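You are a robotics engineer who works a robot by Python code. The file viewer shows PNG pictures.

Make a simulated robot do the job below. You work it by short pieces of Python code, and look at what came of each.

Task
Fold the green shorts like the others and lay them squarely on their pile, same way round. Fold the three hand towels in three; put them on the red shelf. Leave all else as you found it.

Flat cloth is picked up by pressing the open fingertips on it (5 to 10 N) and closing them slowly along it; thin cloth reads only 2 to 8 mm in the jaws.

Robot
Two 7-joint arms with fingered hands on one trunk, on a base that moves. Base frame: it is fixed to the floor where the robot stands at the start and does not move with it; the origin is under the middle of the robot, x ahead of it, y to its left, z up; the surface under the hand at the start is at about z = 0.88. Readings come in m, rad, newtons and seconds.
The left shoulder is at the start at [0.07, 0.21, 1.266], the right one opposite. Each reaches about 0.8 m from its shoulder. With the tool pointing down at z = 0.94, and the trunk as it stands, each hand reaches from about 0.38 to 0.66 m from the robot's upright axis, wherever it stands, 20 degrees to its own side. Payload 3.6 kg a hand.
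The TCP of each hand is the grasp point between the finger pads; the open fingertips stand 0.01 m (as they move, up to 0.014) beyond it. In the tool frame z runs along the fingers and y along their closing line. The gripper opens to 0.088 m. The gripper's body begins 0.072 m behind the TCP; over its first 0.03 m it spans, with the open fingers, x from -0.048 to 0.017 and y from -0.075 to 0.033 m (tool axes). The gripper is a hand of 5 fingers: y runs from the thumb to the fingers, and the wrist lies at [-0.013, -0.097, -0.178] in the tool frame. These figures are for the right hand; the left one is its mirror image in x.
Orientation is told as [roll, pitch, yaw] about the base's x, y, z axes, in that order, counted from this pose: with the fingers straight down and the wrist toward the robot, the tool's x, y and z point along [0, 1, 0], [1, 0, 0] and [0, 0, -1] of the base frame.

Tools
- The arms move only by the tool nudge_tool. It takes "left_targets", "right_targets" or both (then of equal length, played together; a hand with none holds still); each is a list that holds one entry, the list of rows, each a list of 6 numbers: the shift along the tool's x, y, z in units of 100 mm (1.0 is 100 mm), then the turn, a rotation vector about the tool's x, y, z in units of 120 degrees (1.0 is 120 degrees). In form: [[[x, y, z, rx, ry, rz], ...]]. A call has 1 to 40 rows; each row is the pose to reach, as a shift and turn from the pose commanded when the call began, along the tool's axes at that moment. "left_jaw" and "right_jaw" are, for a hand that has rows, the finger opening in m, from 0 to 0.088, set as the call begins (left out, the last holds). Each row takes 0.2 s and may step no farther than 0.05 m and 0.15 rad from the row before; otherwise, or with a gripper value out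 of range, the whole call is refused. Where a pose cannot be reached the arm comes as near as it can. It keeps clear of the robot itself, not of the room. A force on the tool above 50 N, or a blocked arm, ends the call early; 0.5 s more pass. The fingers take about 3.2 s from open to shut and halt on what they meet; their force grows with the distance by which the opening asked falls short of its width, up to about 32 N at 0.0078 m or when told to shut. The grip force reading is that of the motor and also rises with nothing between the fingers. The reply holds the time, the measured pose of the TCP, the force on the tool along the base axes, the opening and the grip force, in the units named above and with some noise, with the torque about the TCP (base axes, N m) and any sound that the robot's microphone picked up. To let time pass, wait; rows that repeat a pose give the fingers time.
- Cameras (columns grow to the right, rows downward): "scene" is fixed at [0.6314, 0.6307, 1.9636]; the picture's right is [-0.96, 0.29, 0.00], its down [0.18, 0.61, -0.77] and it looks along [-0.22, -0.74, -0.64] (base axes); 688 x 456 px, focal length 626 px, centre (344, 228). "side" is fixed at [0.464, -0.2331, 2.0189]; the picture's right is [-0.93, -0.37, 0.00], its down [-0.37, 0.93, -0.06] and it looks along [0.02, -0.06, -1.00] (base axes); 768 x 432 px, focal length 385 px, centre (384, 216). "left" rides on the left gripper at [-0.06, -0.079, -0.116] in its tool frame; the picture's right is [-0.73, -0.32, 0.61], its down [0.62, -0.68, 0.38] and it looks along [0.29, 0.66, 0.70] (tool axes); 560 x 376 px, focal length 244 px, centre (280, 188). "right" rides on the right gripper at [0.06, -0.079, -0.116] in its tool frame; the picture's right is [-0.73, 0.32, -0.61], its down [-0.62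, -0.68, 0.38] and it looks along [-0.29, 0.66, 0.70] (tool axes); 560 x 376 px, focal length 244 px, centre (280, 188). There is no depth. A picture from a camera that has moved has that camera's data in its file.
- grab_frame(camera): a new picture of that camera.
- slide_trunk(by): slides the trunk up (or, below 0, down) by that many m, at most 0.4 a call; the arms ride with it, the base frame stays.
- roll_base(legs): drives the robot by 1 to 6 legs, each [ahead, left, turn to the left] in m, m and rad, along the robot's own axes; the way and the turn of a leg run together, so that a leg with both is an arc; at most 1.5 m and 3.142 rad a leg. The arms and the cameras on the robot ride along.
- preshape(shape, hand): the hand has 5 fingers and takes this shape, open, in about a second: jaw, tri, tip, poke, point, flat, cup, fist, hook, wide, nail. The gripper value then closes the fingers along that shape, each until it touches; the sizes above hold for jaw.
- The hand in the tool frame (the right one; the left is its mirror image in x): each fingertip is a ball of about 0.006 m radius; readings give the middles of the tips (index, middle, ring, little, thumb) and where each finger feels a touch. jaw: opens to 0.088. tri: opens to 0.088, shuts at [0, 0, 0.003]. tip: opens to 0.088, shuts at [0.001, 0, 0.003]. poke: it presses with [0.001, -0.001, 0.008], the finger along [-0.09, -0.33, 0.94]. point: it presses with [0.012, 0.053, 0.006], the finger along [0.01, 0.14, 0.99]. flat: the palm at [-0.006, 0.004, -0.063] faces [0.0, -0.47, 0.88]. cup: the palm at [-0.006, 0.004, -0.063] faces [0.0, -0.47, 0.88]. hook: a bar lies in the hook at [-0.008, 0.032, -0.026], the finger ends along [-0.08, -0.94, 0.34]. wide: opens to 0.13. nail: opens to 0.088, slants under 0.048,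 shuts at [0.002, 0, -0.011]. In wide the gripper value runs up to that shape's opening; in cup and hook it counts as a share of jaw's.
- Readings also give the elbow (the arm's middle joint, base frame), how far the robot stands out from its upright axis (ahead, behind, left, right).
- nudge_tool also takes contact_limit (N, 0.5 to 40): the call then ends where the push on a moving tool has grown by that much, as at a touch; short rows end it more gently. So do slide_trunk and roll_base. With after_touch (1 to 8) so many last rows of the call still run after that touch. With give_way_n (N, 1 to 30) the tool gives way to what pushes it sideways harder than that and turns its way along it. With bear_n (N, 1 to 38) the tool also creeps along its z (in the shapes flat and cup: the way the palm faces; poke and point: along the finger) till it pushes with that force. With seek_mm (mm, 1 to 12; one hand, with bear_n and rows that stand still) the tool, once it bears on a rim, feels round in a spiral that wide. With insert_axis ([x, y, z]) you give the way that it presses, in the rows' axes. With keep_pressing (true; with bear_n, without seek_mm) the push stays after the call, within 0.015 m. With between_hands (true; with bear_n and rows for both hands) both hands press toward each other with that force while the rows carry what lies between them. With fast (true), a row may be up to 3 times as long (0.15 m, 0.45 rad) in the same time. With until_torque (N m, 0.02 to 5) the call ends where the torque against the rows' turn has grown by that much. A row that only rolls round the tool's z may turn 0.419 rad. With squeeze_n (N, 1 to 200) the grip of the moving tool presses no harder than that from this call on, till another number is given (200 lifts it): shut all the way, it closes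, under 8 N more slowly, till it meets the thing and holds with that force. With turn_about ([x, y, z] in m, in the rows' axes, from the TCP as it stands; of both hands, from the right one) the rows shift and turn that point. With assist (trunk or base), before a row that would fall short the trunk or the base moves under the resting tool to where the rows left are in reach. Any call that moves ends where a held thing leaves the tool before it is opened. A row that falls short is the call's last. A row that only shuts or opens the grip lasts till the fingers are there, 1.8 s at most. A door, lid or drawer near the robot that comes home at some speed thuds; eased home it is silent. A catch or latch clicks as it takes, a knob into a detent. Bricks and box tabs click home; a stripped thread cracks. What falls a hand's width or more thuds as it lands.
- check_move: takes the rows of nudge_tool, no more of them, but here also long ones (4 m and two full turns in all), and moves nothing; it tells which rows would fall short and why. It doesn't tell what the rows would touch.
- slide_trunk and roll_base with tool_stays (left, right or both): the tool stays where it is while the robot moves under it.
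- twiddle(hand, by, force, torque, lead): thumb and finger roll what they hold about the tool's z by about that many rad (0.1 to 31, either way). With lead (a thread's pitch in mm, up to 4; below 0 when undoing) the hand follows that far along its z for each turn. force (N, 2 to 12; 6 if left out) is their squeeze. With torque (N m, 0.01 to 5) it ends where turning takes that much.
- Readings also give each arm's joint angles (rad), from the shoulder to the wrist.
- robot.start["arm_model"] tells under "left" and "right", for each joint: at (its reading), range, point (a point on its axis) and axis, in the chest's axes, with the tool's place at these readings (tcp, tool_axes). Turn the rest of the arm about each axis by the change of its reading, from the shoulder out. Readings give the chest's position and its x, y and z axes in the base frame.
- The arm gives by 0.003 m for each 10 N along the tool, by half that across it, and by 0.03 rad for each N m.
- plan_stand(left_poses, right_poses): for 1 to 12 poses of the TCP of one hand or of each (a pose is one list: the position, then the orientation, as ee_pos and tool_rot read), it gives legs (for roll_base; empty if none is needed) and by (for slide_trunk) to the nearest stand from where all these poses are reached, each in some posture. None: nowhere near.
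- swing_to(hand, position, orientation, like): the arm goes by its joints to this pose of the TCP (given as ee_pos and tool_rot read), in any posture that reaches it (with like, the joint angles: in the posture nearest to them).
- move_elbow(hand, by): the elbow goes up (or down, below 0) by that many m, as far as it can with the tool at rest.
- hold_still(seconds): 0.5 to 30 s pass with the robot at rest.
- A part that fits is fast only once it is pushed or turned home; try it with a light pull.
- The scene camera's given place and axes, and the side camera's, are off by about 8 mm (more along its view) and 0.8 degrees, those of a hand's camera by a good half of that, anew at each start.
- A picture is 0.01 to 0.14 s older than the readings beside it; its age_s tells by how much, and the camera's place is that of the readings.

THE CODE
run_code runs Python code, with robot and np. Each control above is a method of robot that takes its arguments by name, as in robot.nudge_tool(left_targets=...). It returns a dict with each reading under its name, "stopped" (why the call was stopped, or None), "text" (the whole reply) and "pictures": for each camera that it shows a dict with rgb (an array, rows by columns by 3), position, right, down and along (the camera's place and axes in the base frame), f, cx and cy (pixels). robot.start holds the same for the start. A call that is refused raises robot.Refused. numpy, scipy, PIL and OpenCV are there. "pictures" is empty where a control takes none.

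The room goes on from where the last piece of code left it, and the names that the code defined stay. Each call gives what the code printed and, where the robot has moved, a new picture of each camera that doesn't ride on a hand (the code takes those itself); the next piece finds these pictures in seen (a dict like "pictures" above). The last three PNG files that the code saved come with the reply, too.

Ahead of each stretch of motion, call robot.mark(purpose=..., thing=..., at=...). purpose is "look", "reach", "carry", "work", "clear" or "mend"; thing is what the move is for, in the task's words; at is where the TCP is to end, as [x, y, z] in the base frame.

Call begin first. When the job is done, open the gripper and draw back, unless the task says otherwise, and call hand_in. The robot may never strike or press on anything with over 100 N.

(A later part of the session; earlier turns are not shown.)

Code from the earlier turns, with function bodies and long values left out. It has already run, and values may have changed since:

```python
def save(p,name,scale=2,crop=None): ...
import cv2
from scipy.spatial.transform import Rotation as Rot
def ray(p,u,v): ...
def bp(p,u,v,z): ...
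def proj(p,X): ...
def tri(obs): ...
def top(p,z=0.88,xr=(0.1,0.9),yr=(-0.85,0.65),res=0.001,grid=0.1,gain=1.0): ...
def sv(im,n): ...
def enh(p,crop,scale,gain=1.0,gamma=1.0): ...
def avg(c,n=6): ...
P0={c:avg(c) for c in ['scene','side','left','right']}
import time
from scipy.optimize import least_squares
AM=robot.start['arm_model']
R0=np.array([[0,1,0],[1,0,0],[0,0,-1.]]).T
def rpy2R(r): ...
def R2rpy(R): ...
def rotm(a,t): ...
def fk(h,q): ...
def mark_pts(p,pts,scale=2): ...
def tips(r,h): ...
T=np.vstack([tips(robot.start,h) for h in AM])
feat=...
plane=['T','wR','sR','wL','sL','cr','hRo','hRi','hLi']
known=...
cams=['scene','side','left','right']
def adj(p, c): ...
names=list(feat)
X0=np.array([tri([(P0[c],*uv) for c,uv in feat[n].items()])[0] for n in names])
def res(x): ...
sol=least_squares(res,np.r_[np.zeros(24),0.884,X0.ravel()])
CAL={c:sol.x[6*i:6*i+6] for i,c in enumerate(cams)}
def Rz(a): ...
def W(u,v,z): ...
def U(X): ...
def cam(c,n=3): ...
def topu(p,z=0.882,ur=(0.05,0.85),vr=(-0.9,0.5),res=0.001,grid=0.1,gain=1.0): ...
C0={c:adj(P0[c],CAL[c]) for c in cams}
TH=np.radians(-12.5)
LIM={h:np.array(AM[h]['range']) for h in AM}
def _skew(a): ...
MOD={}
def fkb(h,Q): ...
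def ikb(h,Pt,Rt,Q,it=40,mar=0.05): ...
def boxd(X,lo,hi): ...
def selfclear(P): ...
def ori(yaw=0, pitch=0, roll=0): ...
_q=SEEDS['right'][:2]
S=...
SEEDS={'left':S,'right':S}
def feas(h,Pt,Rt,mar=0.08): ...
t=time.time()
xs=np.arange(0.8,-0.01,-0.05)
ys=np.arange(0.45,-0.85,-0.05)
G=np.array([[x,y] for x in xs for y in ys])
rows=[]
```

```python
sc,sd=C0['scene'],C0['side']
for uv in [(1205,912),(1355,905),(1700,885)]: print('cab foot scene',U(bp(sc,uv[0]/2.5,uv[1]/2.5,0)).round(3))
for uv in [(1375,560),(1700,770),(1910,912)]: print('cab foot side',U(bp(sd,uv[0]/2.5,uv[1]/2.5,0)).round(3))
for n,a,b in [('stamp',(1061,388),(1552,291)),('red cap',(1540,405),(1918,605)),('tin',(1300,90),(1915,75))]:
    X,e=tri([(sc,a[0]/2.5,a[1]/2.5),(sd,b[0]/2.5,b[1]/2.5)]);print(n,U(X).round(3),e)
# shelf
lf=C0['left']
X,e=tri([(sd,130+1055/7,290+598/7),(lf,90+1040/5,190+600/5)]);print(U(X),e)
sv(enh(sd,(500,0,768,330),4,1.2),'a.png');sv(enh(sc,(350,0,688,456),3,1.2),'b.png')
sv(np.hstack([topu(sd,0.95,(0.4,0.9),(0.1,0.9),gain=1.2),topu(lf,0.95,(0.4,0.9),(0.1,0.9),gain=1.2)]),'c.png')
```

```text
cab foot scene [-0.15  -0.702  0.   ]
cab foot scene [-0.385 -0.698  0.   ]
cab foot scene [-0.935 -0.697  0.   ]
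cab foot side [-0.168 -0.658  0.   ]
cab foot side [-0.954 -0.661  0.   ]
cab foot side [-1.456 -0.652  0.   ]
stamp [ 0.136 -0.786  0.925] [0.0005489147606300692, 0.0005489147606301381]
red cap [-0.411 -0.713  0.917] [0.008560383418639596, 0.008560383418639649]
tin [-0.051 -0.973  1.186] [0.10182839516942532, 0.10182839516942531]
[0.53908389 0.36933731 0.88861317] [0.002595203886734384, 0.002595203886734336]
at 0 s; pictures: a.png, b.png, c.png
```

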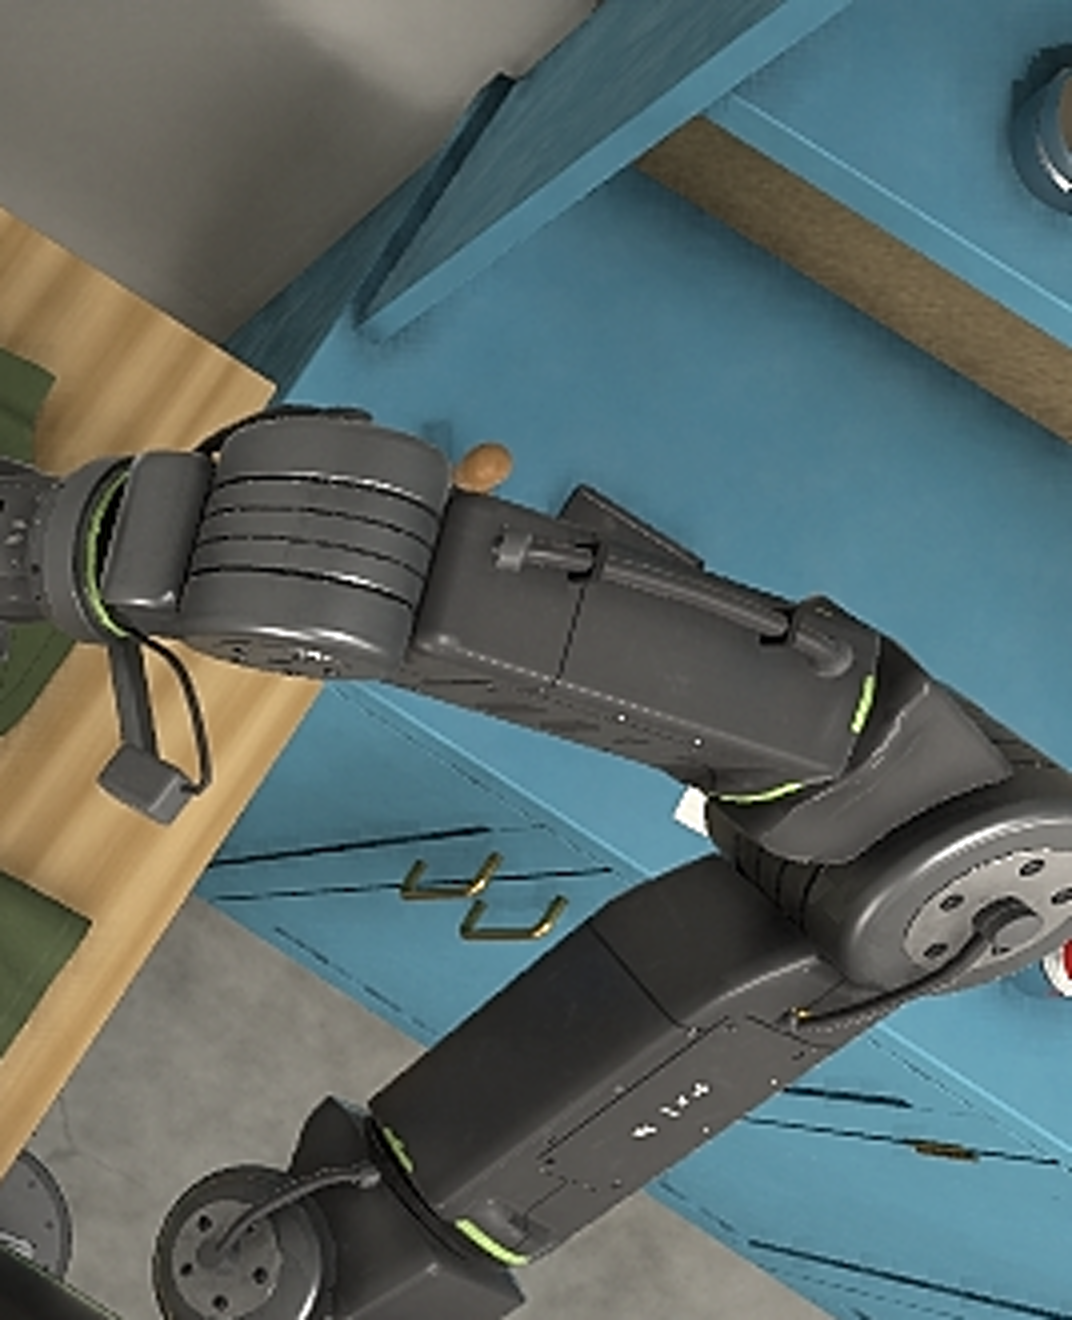

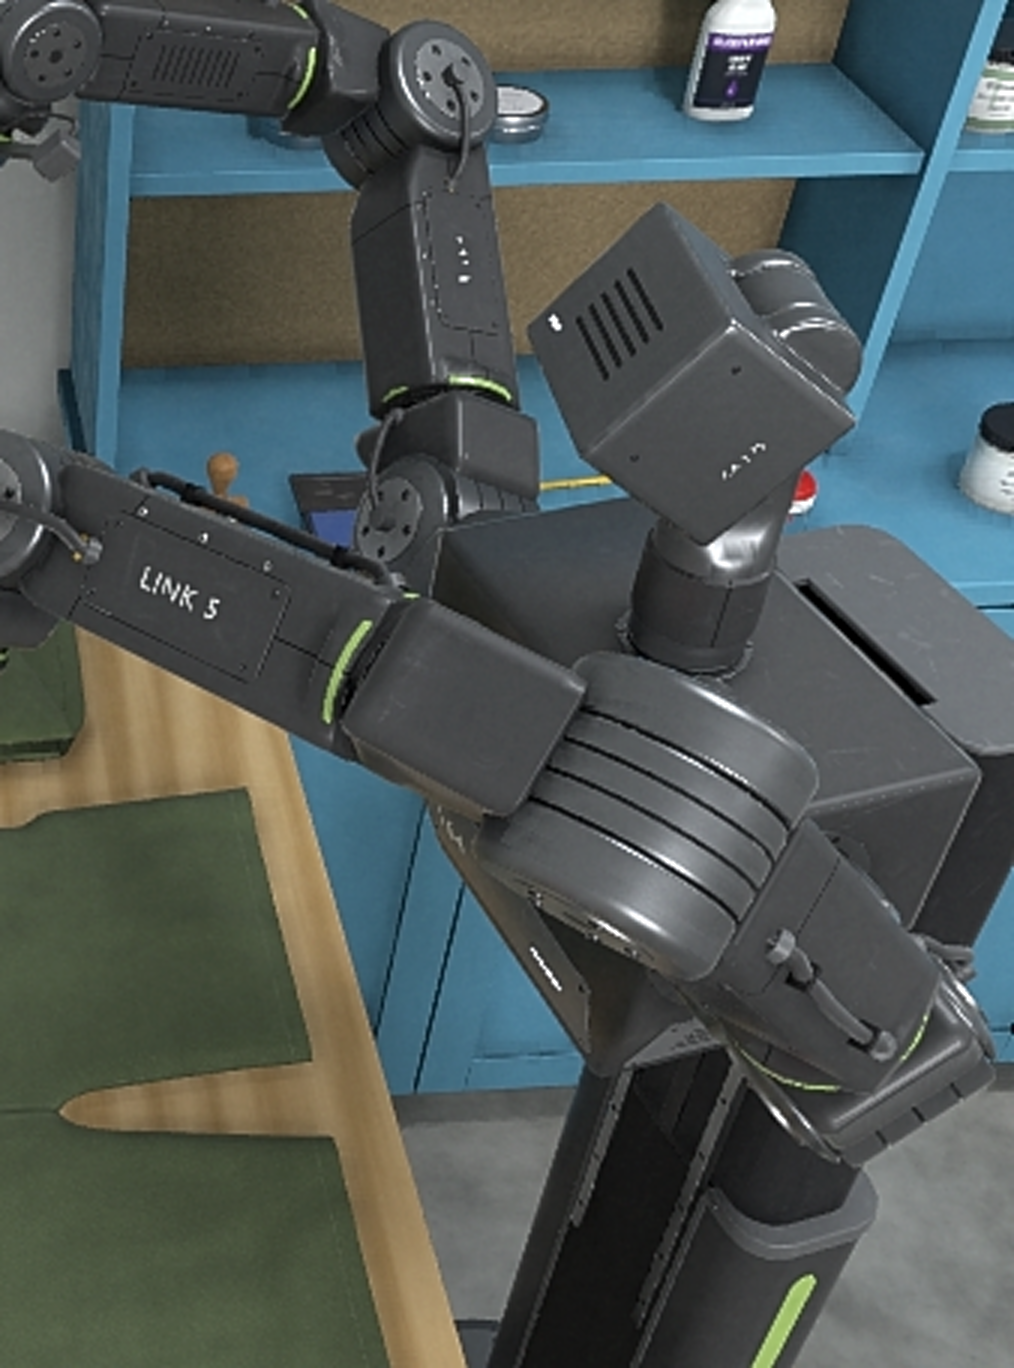

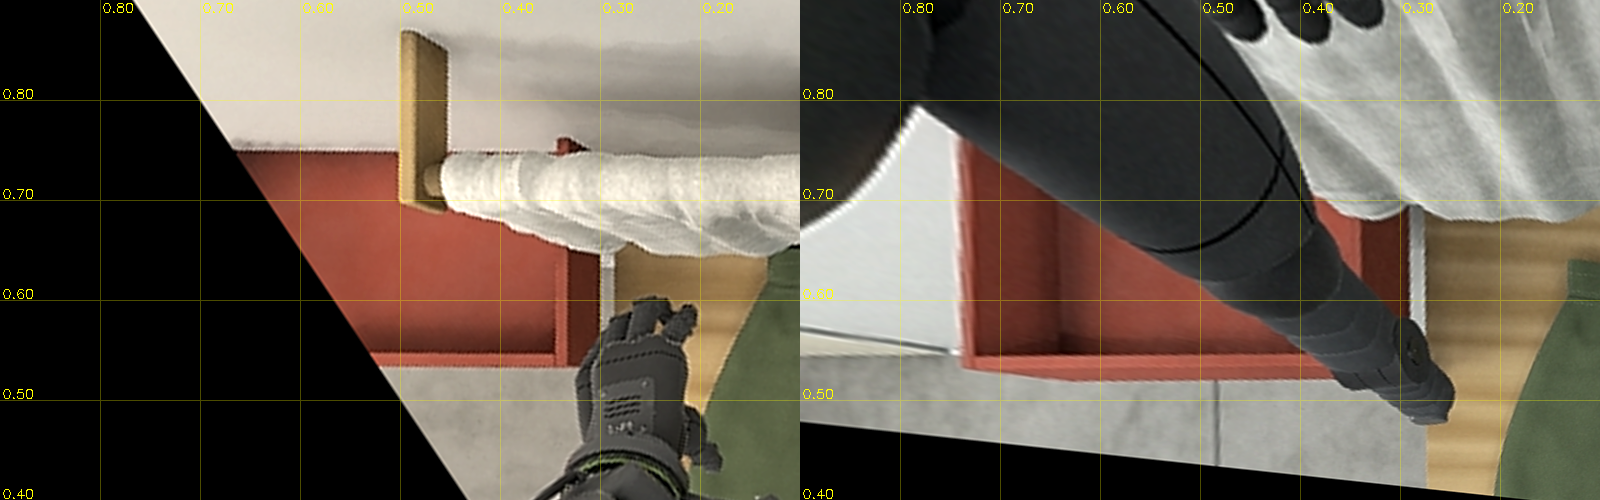

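```python
from scipy.spatial.transform import Slerp
ST=robot.start
def pose(h,r=None):
    r=r or ST; return np.array(r[h+'_ee_pos'],float),rpy2R(r[h+'_tool_rot'])
def TO(yaw=0,pitch=0,roll=0): return Rz(TH)@ori(yaw,pitch,roll)
def torows(p0,R0_,poses):
    return [list(np.r_[R0_.T@(p-p0)/0.1,Rot.from_matrix(R0_.T@R).as_rotvec()/np.radians(120)].round(5)) for p,R in poses]
def lin(a,b,n):
    s=Slerp([0,1],Rot.from_matrix([a[1],b[1]]))
    return [(a[0]+(b[0]-a[0])*t,s(t).as_matrix()) for t in np.arange(1,n+1)/n]
def chk(h,poses):
    r=robot.check_move(**{h+'_targets':[torows(*pose(h),poses)]});return r['text']
for x,y,yaw in [(0.26,-0.1,90),(0.24,0.0,90),(0.22,0.1,90),(0.24,0.2,90),(0.26,0.2,70),(0.28,0.25,70),(0.26,-0.1,45),(0.3,0.1,45),(0.3,0.2,45)]:
    ps=lin(pose('right'),(np.array([0.4,-0.25,0.85]),ori(yaw)),12);ps+=lin(ps[-1],(np.array([x,y,0.79]),ori(yaw)),12)
    print(x,y,yaw,chk('right',ps))
```

```text
0.26 -0.1 90 every row is in reach
right fingertips at the last pose, as now bent (base frame): [[0.254, -0.05, 0.788], [0.268, -0.049, 0.787], [0.282, -0.049, 0.79], [0.295, -0.051, 0.806], [0.259, -0.149, 0.79]]
0.24 0.0 90 every row is in reach
right fingertips at the last pose, as now bent (base frame): [[0.235, 0.05, 0.788], [0.249, 0.051, 0.787], [0.263, 0.051, 0.79], [0.276, 0.049, 0.806], [0.239, -0.049, 0.789]]
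0.22 0.1 90 every row is in reach
right fingertips at the last pose, as now bent (base frame): [[0.215, 0.15, 0.788], [0.229, 0.151, 0.787], [0.243, 0.151, 0.79], [0.256, 0.149, 0.806], [0.22, 0.051, 0.789]]
0.24 0.2 90 every row is in reach
right fingertips at the last pose, as now bent (base frame): [[0.235, 0.25, 0.788], [0.249, 0.251, 0.787], [0.263, 0.251, 0.79], [0.276, 0.249, 0.806], [0.24, 0.151, 0.789]]
0.26 0.2 70 every row is in reach
right fingertips at the last pose, as now bent (base frame): [[0.272, 0.249, 0.788], [0.285, 0.245, 0.787], [0.298, 0.24, 0.79], [0.31, 0.234, 0.806], [0.243, 0.154, 0.789]]
0.28 0.25 70 right hand would fall short: row 24 (row 24: the arm would meet the robot's body; short by 0.022 m and 0.0 rad; another posture of the arm reaches the last pose; with assist the robot looks for a place from which the rows are in reach)
right fingertips at the last pose, as now bent (base frame): [[0.292, 0.299, 0.788], [0.305, 0.295, 0.787], [0.318, 0.29, 0.79], [0.33, 0.284, 0.806], [0.263, 0.204, 0.789]]
0.26 -0.1 45 every row is in reach
right fingertips at the last pose, as now bent (base frame): [[0.291, -0.061, 0.788], [0.301, -0.07, 0.787], [0.311, -0.08, 0.79], [0.319, -0.091, 0.807], [0.224, -0.134, 0.789]]
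0.3 0.1 45 every row is in reach
right fingertips at the last pose, as now bent (base frame): [[0.331, 0.139, 0.788], [0.341, 0.13, 0.787], [0.351, 0.12, 0.79], [0.359, 0.109, 0.806], [0.264, 0.066, 0.789]]
0.3 0.2 45 every row is in reach
right fingertips at the last pose, as now bent (base frame): [[0.331, 0.239, 0.788], [0.341, 0.23, 0.787], [0.351, 0.22, 0.79], [0.359, 0.209, 0.806], [0.264, 0.166, 0.789]]
at 0 s; pictures: scene, side
```

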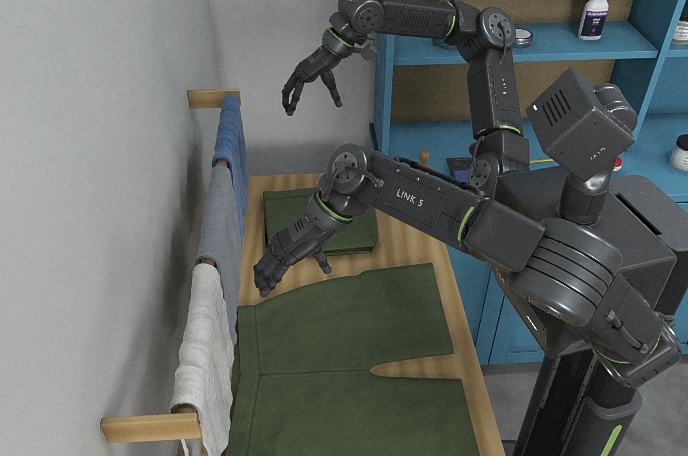

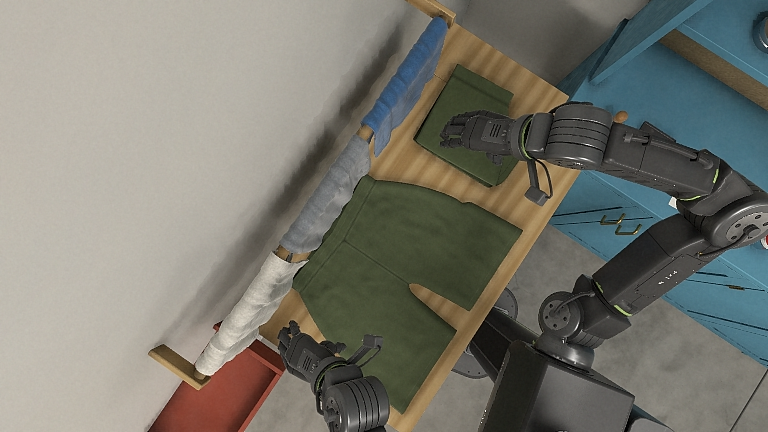

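```python
def stand_now(r=None):
    r=r or ST;x,y,a=r['robot x, y, heading'];u=U([x,y,0]);return np.array([u[0],u[1],np.degrees(a-TH),r['chest position'][2]])
def virt(ps,stand):
    # poses (base frame) as they'd be seen from 'stand' -> equivalent poses for the present stand
    s0=stand_now();A=Rz(np.radians(s0[2]-stand[2]));o0=W(s0[0],s0[1],s0[3]);o1=W(stand[0],stand[1],stand[3])
    return [(A@(p-o1)+o0,A@R) for p,R in ps]
def chk2(L=None,Rr=None):
    kw={}
    if L: kw['left_targets']=[torows(*pose('left'),L)]
    if Rr: kw['right_targets']=[torows(*pose('right'),Rr)]
    t=robot.check_move(**kw)['text']
    return '\n'.join(l for l in t.split('\n') if 'fingertips at' not in l)
def PU(u,v,z,yaw=0,pitch=0,roll=0): return (W(u,v,z),TO(yaw,pitch,roll))
for n,X in zip(names,sol.x[25:].reshape(-1,3)): print(n,U(X).round(3))
print(stand_now())
def fold1(d):
    L1=[PU(.52,-.22,1.02,-55),PU(.6,-.222,.89,-60),PU(.6,-.19,.97,-60,15)]
    L2=[PU(.6,-.19+d,.97,-60,15),PU(.6,.105,.91,-60,20)]
    R1=[PU(.25,-.33,1.05,75),PU(.225,-.328,.89,85),PU(.225,-.19,1.06,85)]
    R2=[PU(.225,-.19+d,1.06,85),PU(.225,.225,.91,85)]
    return L1,L2,R1,R2
for s,d in [([-0.02,-0.22,0,1.33],.27),([-0.02,-0.22,-8,1.33],.28),([-0.01,-0.25,0,1.3],.28),([-0.03,-0.22,-5,1.29],.28)]:
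    L1,L2,R1,R2=fold1(d);s2=[s[0],s[1]+d,s[2],s[3]]
    print(s,chk2(virt(L1,s)+virt(L2,s2),virt(R1,s)+virt(R2,s2)))
```

```text
T [ 0.6   -0.053  0.893]
wR [ 0.657 -0.248  0.895]
sR [ 0.62  -0.249  0.894]
wL [0.663 0.146 0.894]
sL [0.625 0.145 0.892]
cr [ 0.374 -0.048  0.893]
hRo [ 0.184 -0.362  0.893]
hRi [ 0.189 -0.082  0.892]
hLi [ 0.188 -0.014  0.893]
pileW [ 0.61  -0.666  0.906]
gap1 [0.65  0.01  1.272]
gap2 [ 0.65  -0.274  1.268]
[-2.23489061e-03 -1.00760308e-03  1.24427042e+01  1.26540000e+00]
[-0.02, -0.22, 0, 1.33] right hand would fall short: row 1, 2, 3, 4, 5 (row 1: joint 4 at its end (1 is at the shoulder); short by 0.255 m and 0.663 rad; another posture of the arm reaches the last pose; with assist the robot looks for a place from which the rows are in reach)
[-0.02, -0.22, -8, 1.33] right hand would fall short: row 1, 2, 3, 4, 5 (row 1: joint 4 at its end (1 is at the shoulder); short by 0.262 m and 0.733 rad; another posture of the arm reaches the last pose; with assist the robot looks for a place from which the rows are in reach)
[-0.01, -0.25, 0, 1.3] right hand would fall short: row 1, 2, 3, 4, 5 (row 1: joint 4 at its end (1 is at the shoulder); short by 0.264 m and 0.681 rad; another posture of the arm reaches the last pose; with assist the robot looks for a place from which the rows are in reach)
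[-0.03, -0.22, -5, 1.29] right hand would fall short: row 1, 2, 3, 4, 5 (row 1: joint 4 at its end (1 is at the shoulder); short by 0.219 m and 0.628 rad; another posture of the arm reaches the last pose; with assist the robot looks for a place from which the rows are in reach)
at 0 s; pictures: scene, side
```

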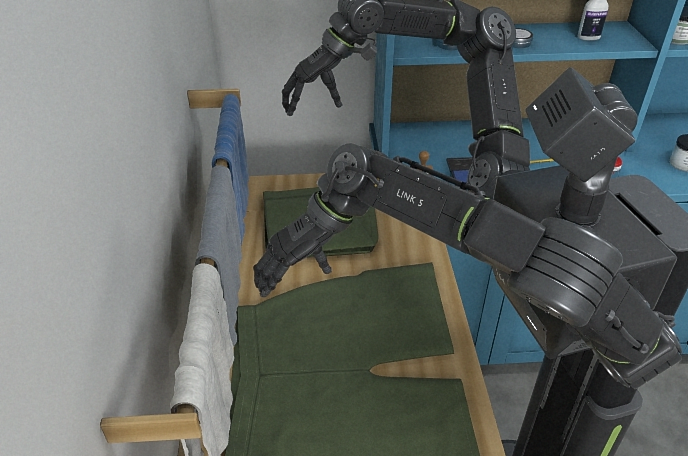

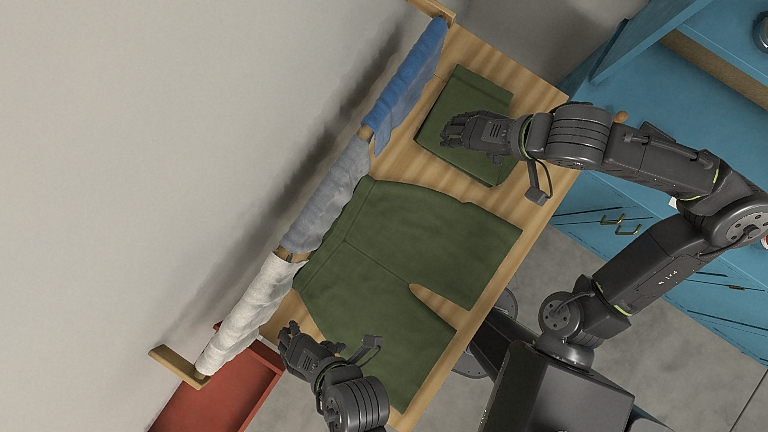

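```python
def fold1(d,hR=1.03):
    L1=[PU(.52,-.22,1.02,-55),PU(.6,-.222,.89,-60),PU(.6,-.19,.97,-60,15)]
    L2=[PU(.6,-.19+d,.97,-60,15),PU(.6,.105,.91,-60,20)]
    R1=[PU(.40,-.45,1.05,45),PU(.25,-.34,.95,80),PU(.225,-.328,.89,85),PU(.225,-.19,hR,85)]
    R2=[PU(.225,-.19+d,hR,85),PU(.225,.225,.91,85)]
    return L1,L2,R1,R2
for s,d in [([-0.02,-0.22,0,1.33],.27),([-0.02,-0.22,-8,1.36],.28),([-0.01,-0.25,0,1.38],.28),([-0.04,-0.22,-5,1.33],.28)]:
    L1,L2,R1,R2=fold1(d);s2=[s[0],s[1]+d,s[2],s[3]]
    print(s,chk2(L=virt(L1,s)+virt(L2,s2)),'|',chk2(Rr=virt(R1,s)+virt(R2,s2)))
```

```text
[-0.02, -0.22, 0, 1.33] every row is in reach | every row is in reach
[-0.02, -0.22, -8, 1.36] every row is in reach | right hand would fall short: row 2, 3, 4, 5, 6 (row 2: joint 1, 2 at its end (1 is at the shoulder); short by 0.121 m and 0.349 rad; another posture of the arm reaches the last pose; with assist the robot looks for a place from which the rows are in reach)
[-0.01, -0.25, 0, 1.38] every row is in reach | every row is in reach
[-0.04, -0.22, -5, 1.33] every row is in reach | right hand would fall short: row 2, 3, 4, 5, 6 (row 2: joint 1, 2 at its end (1 is at the shoulder); short by 0.063 m and 0.175 rad; another posture of the arm reaches the last pose; with assist the robot looks for a place from which the rows are in reach)
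at 0 s; pictures: scene, side
```

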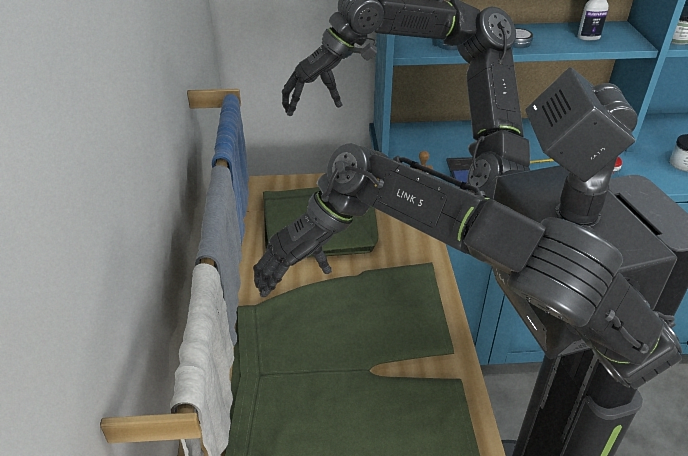

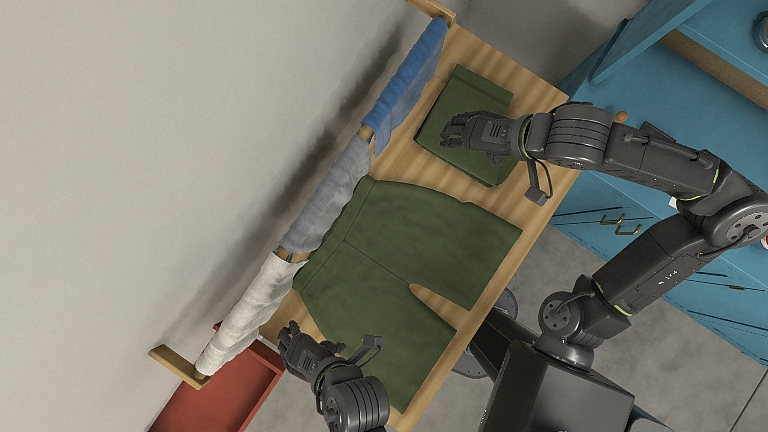

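```python
LOG=[]
def upd(r):
    global ST
    ST=r;LOG.append({k:v for k,v in r.items() if k!='pictures'});return r
def desc(h,r=None):
    r=r or ST;p,R=pose(h,r)
    e=Rot.from_matrix(Rz(-TH)@R@R0.T).as_euler('xyz',degrees=True)
    return f"{h[0].upper()} uvz={U(p).round(4).tolist()} ypr={[round(e[2],1),round(-e[1],1),round(e[0],1)]} F={U(r[h+'_force']).round(1).tolist()} open={r[h+'_opening']} grip={r[h+'_finger_force']} q={np.round(r[h+'_joint angles'],2).tolist()} elb={U(r[h+'_elbow']).round(2).tolist()}"
def show(r=None,full=False):
    r=r or ST
    print('t',r['clock'],'stopped:',r['stopped'],'stand',stand_now(r).round(3))
    for h in ['left','right']: print(' ',desc(h,r))
    known_=('clock','left_ee','left_tool','left_force:','left_moment','left_opening','left_finger_f','left_shape','left_fingertips','left_joint','left_elbow','right_ee','right_tool','right_force:','right_moment','right_opening','right_finger_f','right_shape','right_fingertips','right_joint','right_elbow','trunk travel','robot x','stands out','chest ')
    for l in r['text'].split('\n'):
        if full or not l.startswith(known_): print('   >',l)
def leg_to(u,v,hd,s0=None):
    s0=stand_now() if s0 is None else s0
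    D=(Rz(-np.radians(s0[2]))@np.array([u-s0[0],v-s0[1],0]))[:2];ph=np.radians(hd-s0[2])
    if abs(ph)<1e-4: return [float(D[0]),float(D[1]),float(ph)]
    V=np.array([[np.sin(ph),-(1-np.cos(ph))],[1-np.cos(ph),np.sin(ph)]])/ph
    a=np.linalg.solve(V,D);return [float(a[0]),float(a[1]),float(ph)]
def drive(u,v,hd,**kw): return upd(robot.roll_base(legs=[leg_to(u,v,hd)],**kw))
def mark(purpose,thing,at): robot.mark(purpose=purpose,thing=thing,at=[float(x) for x in W(*at)])
mark('reach','green shorts',(.225,-.328,.89))
t=time.time()
drive(-0.025,-0.235,0);show()
upd(robot.slide_trunk(by=0.10));show();print(time.time()-t)
C1={c:cam(c) for c in cams}
sv(topu(C1['side'],0.89,gain=1.3),'a.png');save(C1['left'],'b.png');save(C1['right'],'c.png')
```

```text
t 2.7 stopped: None stand [-0.026 -0.236 -0.048  1.265]
  L uvz=[0.4931, -0.2486, 1.314] ypr=[np.float64(0.2), np.float64(-0.1), np.float64(-0.0)] F=[-0.2, -0.8, 0.3] open=0.0877 grip=0.1 q=[2.48, 0.2, -2.01, 1.56, 1.86, -1.2, 1.24] elb=[0.24, 0.01, 1.5]
  R uvz=[0.3595, -0.6518, 1.3595] ypr=[np.float64(0.1), np.float64(-0.1), np.float64(-0.0)] F=[0.0, -0.5, 0.0] open=0.0877 grip=0.1 q=[0.5, 2.24, -0.09, 1.83, 2.18, -1.2, 0.16] elb=[-0.02, -0.69, 1.44]
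t 4.6 stopped: None stand [-0.026 -0.236 -0.048  1.365]
  L uvz=[0.4935, -0.2498, 1.4135] ypr=[np.float64(0.2), np.float64(-0.1), np.float64(0.1)] F=[0.0, -0.2, -0.2] open=0.0877 grip=0.1 q=[2.49, 0.2, -2.01, 1.56, 1.86, -1.2, 1.24] elb=[0.24, 0.01, 1.6]
  R uvz=[0.36, -0.6531, 1.4583] ypr=[np.float64(0.1), np.float64(-0.1), np.float64(0.1)] F=[-0.2, -0.4, -0.3] open=0.0877 grip=0.1 q=[0.49, 2.23, -0.09, 1.83, 2.18, -1.2, 0.16] elb=[-0.02, -0.69, 1.54]
4.083707809448242
at 5 s; pictures: scene, side, a.png, b.png, c.png
```

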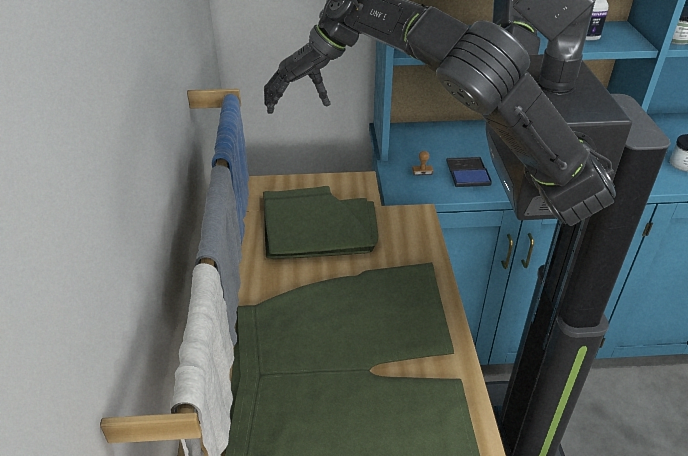

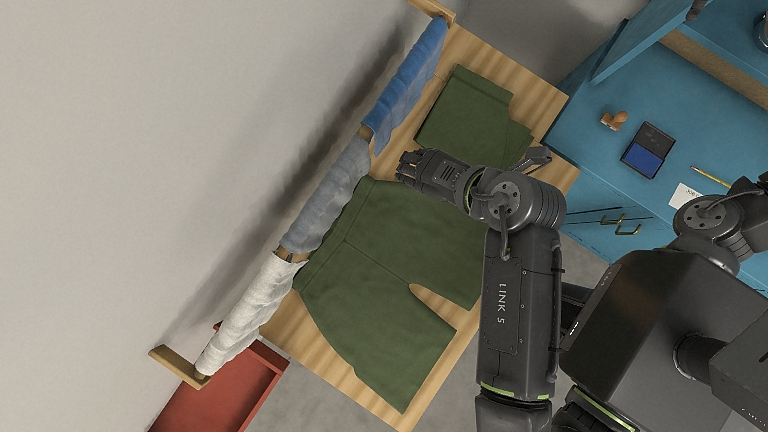

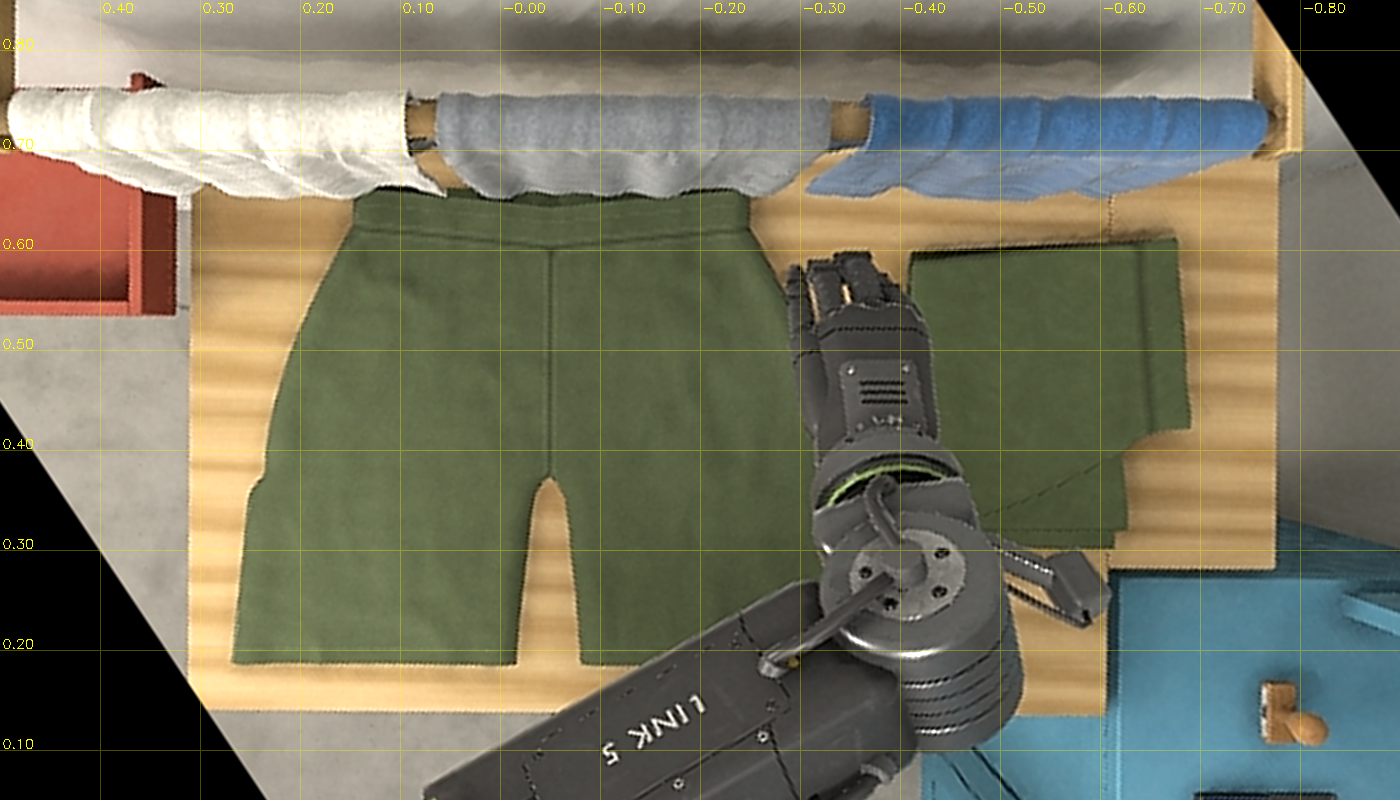

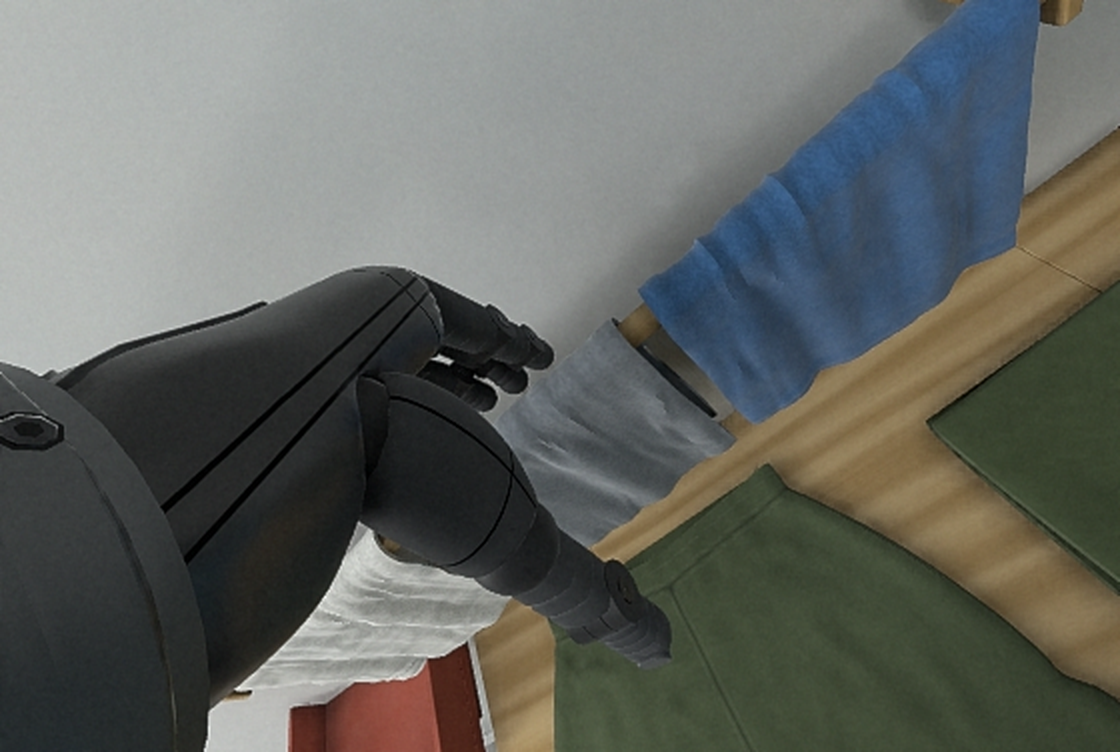

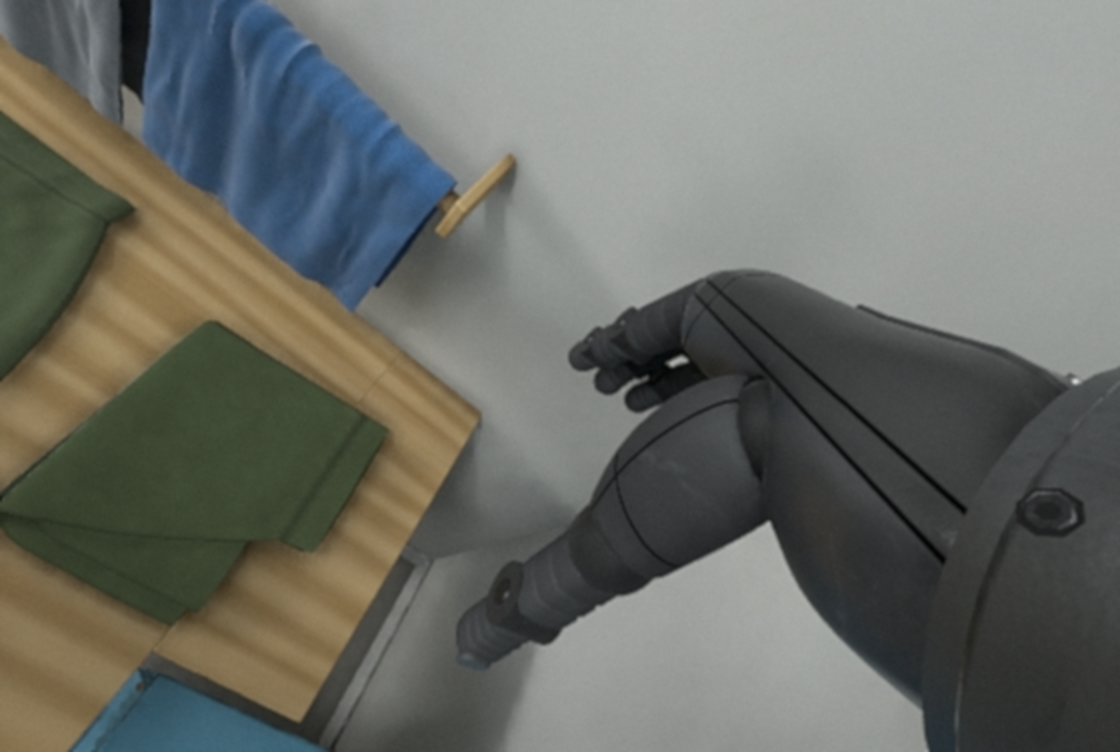

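```python
C1={c:cam(c,8) for c in cams}
sv(enh(C1['scene'],(250,175,395,270),10,2.2),'a.png')
sv(enh(C1['right'],(0,145,210,325),6,2.0),'b.png')
sv(np.hstack([topu(C1[c],0.91,(0.25,0.65),(-0.72,-0.36),res=0.0006,grid=0.05,gain=2) for c in ['side','scene','right']]),'c.png')
rt=C1['right']
for n,a,b,c in [('waist far',(387,431),None,None)]: pass
```

```text
at 5 s; pictures: a.png, b.png, c.png
```

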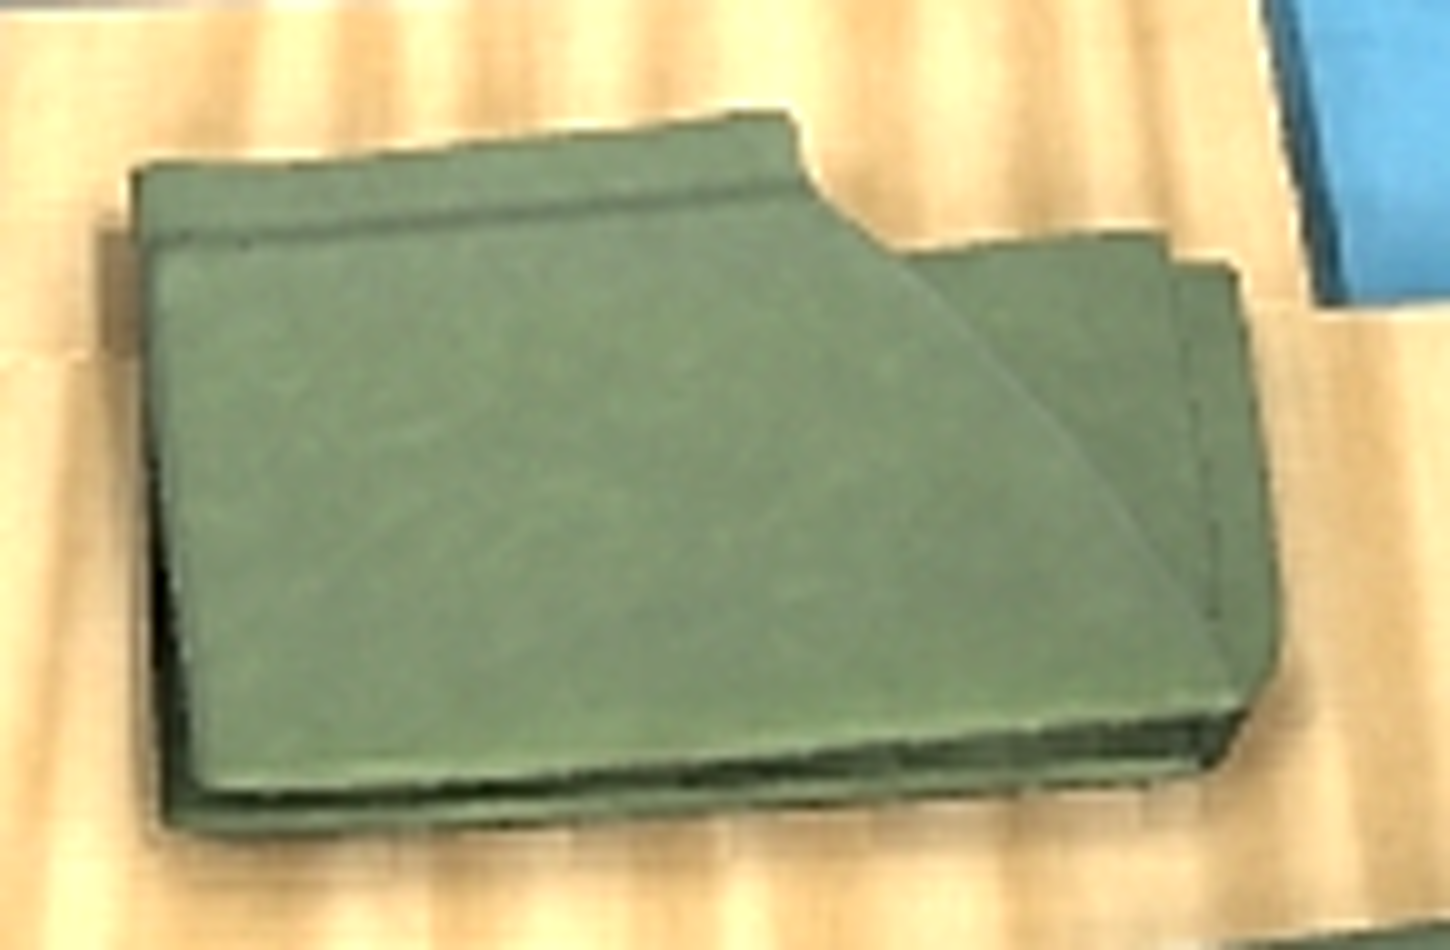

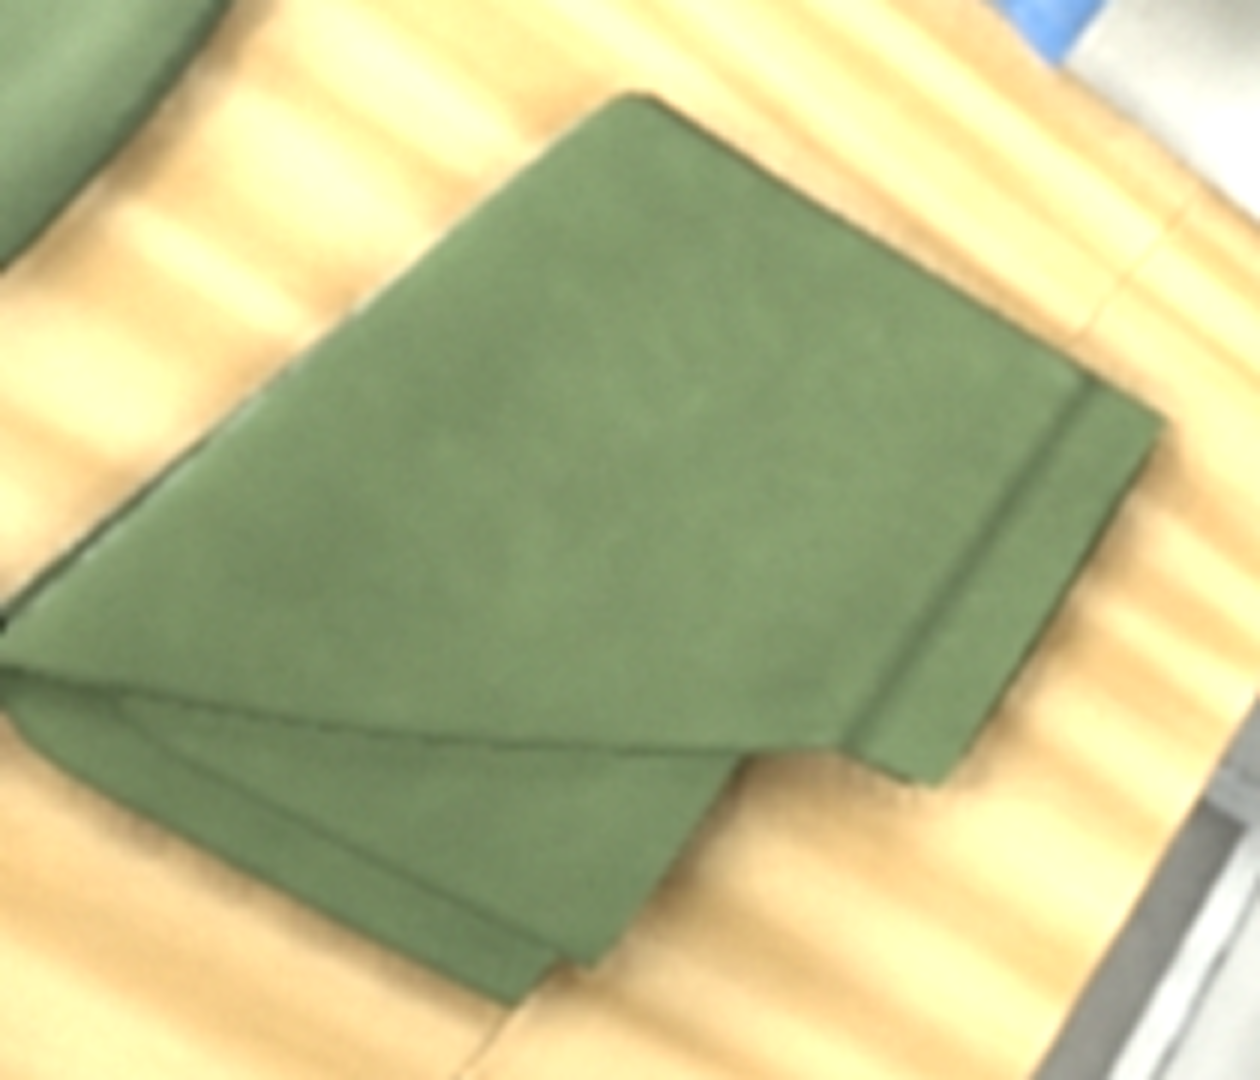

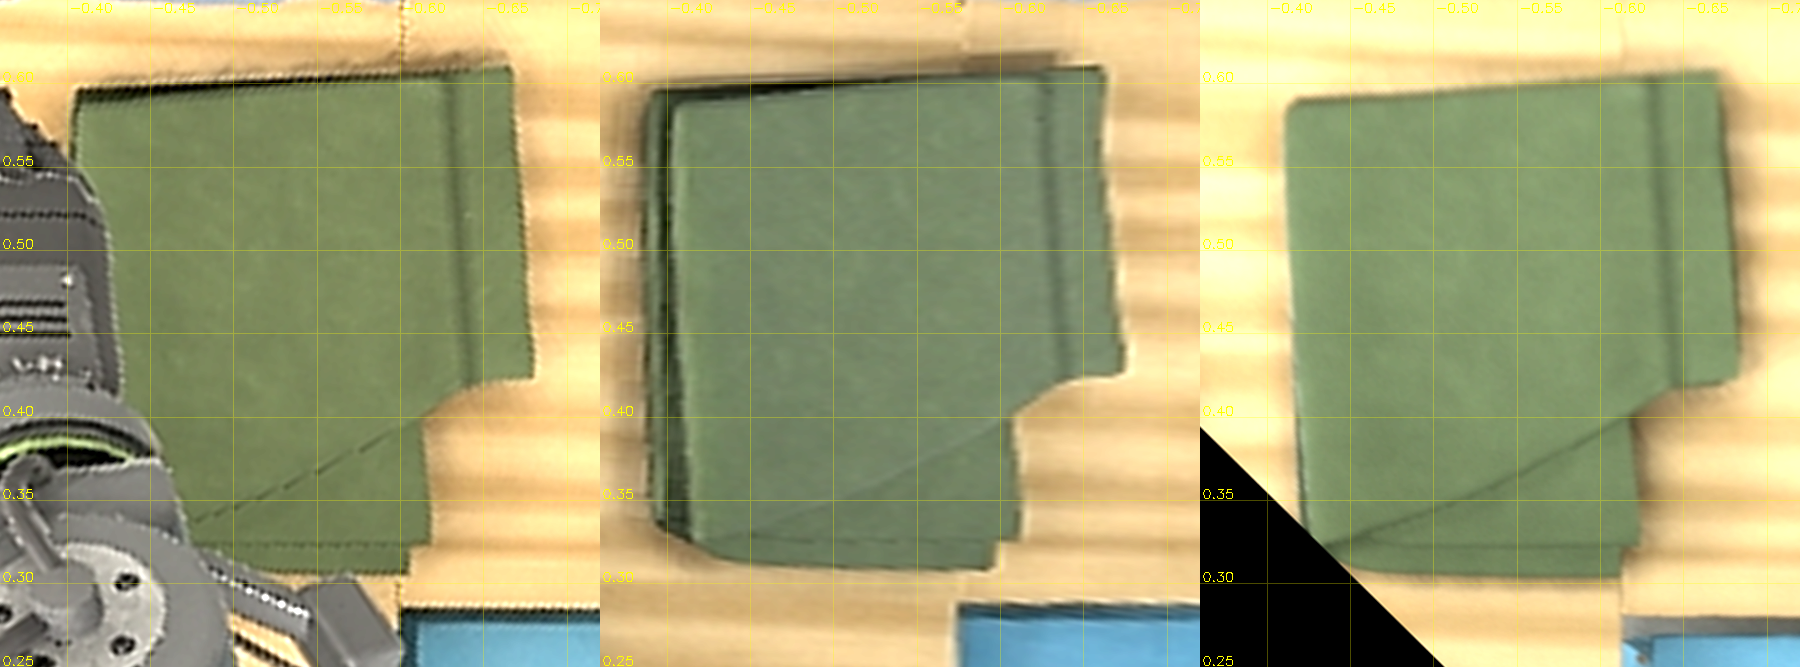

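```python
from scipy.interpolate import PchipInterpolator, CubicSpline
def curve(ps,knots=None):
    P=np.array([p for p,R in ps]);Rs=Rot.from_matrix([R for p,R in ps])
    if knots is None:
        d=np.maximum(np.linalg.norm(np.diff(P,axis=0),axis=1)/0.05,(Rs[1:]*Rs[:-1].inv()).magnitude()/0.15)+1e-3
        knots=np.r_[0,np.cumsum(d)]
    k=np.array(knots,float)/knots[-1]
    Pu=U(P);f=PchipInterpolator(k,Pu);sl=Slerp(k,Rs)
    return lambda t:(W(*f(np.clip(t,0,1))),sl(np.clip(t,0,1)).as_matrix())
def ease(n,a=0.2):
    t=np.linspace(0,1,400);v=np.minimum(1,np.minimum(t/a+0.25,(1-t)/a+0.15));s=np.r_[0,np.cumsum((v[1:]+v[:-1])/2)];s/=s[-1]
    return np.interp(np.arange(1,n+1)/n,t,s)
def plan(L=None,Rr=None,step=0.04,rot=0.13,knots=None,nmin=2,start=None):
    cs={}
    for h,w in (('left',L),('right',Rr)):
        if w: cs[h]=curve([(start or {}).get(h) or pose(h)]+list(w),knots)
    for n in range(nmin,200):
        ts=np.r_[0,ease(n)];out={};ok=True
        for h,c in cs.items():
            ps=[c(t) for t in ts];P=np.array([p for p,R in ps]);Rs=Rot.from_matrix([R for p,R in ps])
            if np.linalg.norm(np.diff(P,axis=0),axis=1).max()>step or (Rs[1:]*Rs[:-1].inv()).magnitude().max()>rot: ok=False;break
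            out[h]=ps[1:]
        if ok: return out
def dry(pl): 
    n=len(next(iter(pl.values())));idx=np.unique(np.linspace(0,n-1,min(n,40)).round().astype(int))
    g=lambda h:[pl[h][i] for i in idx] if h in pl else None
    return f'{n} rows: '+chk2(g('left'),g('right'))
CMD={}
def cmd(h):
    # commanded pose: the last one sent if it was reached, else the measured one
    p,R=pose(h)
    return p,R
def run(pl,jl=None,jr=None,hold=0,**kw):
    n=len(next(iter(pl.values())));base={h:cmd(h) for h in pl};i=0
    pl={h:list(v)+[v[-1]]*hold for h,v in pl.items()};n+=hold
    while i<n:
        a=dict(kw)
        for h in pl:
            a[h+'_targets']=[torows(*base[h],pl[h][i:i+40])]
            j=jl if h=='left' else jr
            if j is not None: a[h+'_jaw']=j
        r=upd(robot.nudge_tool(**a))
        if r['stopped']: break
        base={h:pl[h][min(i+39,n-1)] for h in pl};i+=40
    return r
def go(L=None,Rr=None,jl=None,jr=None,step=0.04,rot=0.13,knots=None,hold=0,check=True,**kw):
    pl=plan(L,Rr,step,rot,knots)
    if check:
        t=dry(pl)
        if 'every row is in reach' not in t: raise RuntimeError(t)
    return run(pl,jl,jr,hold,**kw)
def desc(h,r=None):
    r=r or ST;p,R=pose(h,r)
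    e=Rot.from_matrix(Rz(-TH)@R@R0.T).as_euler('xyz',degrees=True)
    return f"{h[0].upper()} uvz={U(p).round(4).tolist()} ypr={np.round([e[2],-e[1],e[0]],1).tolist()} F={U(r[h+'_force']).round(1).tolist()} open={r[h+'_opening']} grip={r[h+'_finger_force']} q={np.round(r[h+'_joint angles'],2).tolist()} elb={U(r[h+'_elbow']).round(2).tolist()}"
Lw=[PU(.50,-.225,1.12,-35),PU(.55,-.226,.97,-58),PU(.595,-.228,.92,-62)]
Rw=[PU(.40,-.50,1.12,35),PU(.30,-.38,.98,72),PU(.218,-.326,.92,88)]
pl=plan(Lw,Rw,step=0.045);print(dry(pl))
```

```text
20 rows: every row is in reach
at 5 s; pictures: scene, side
```

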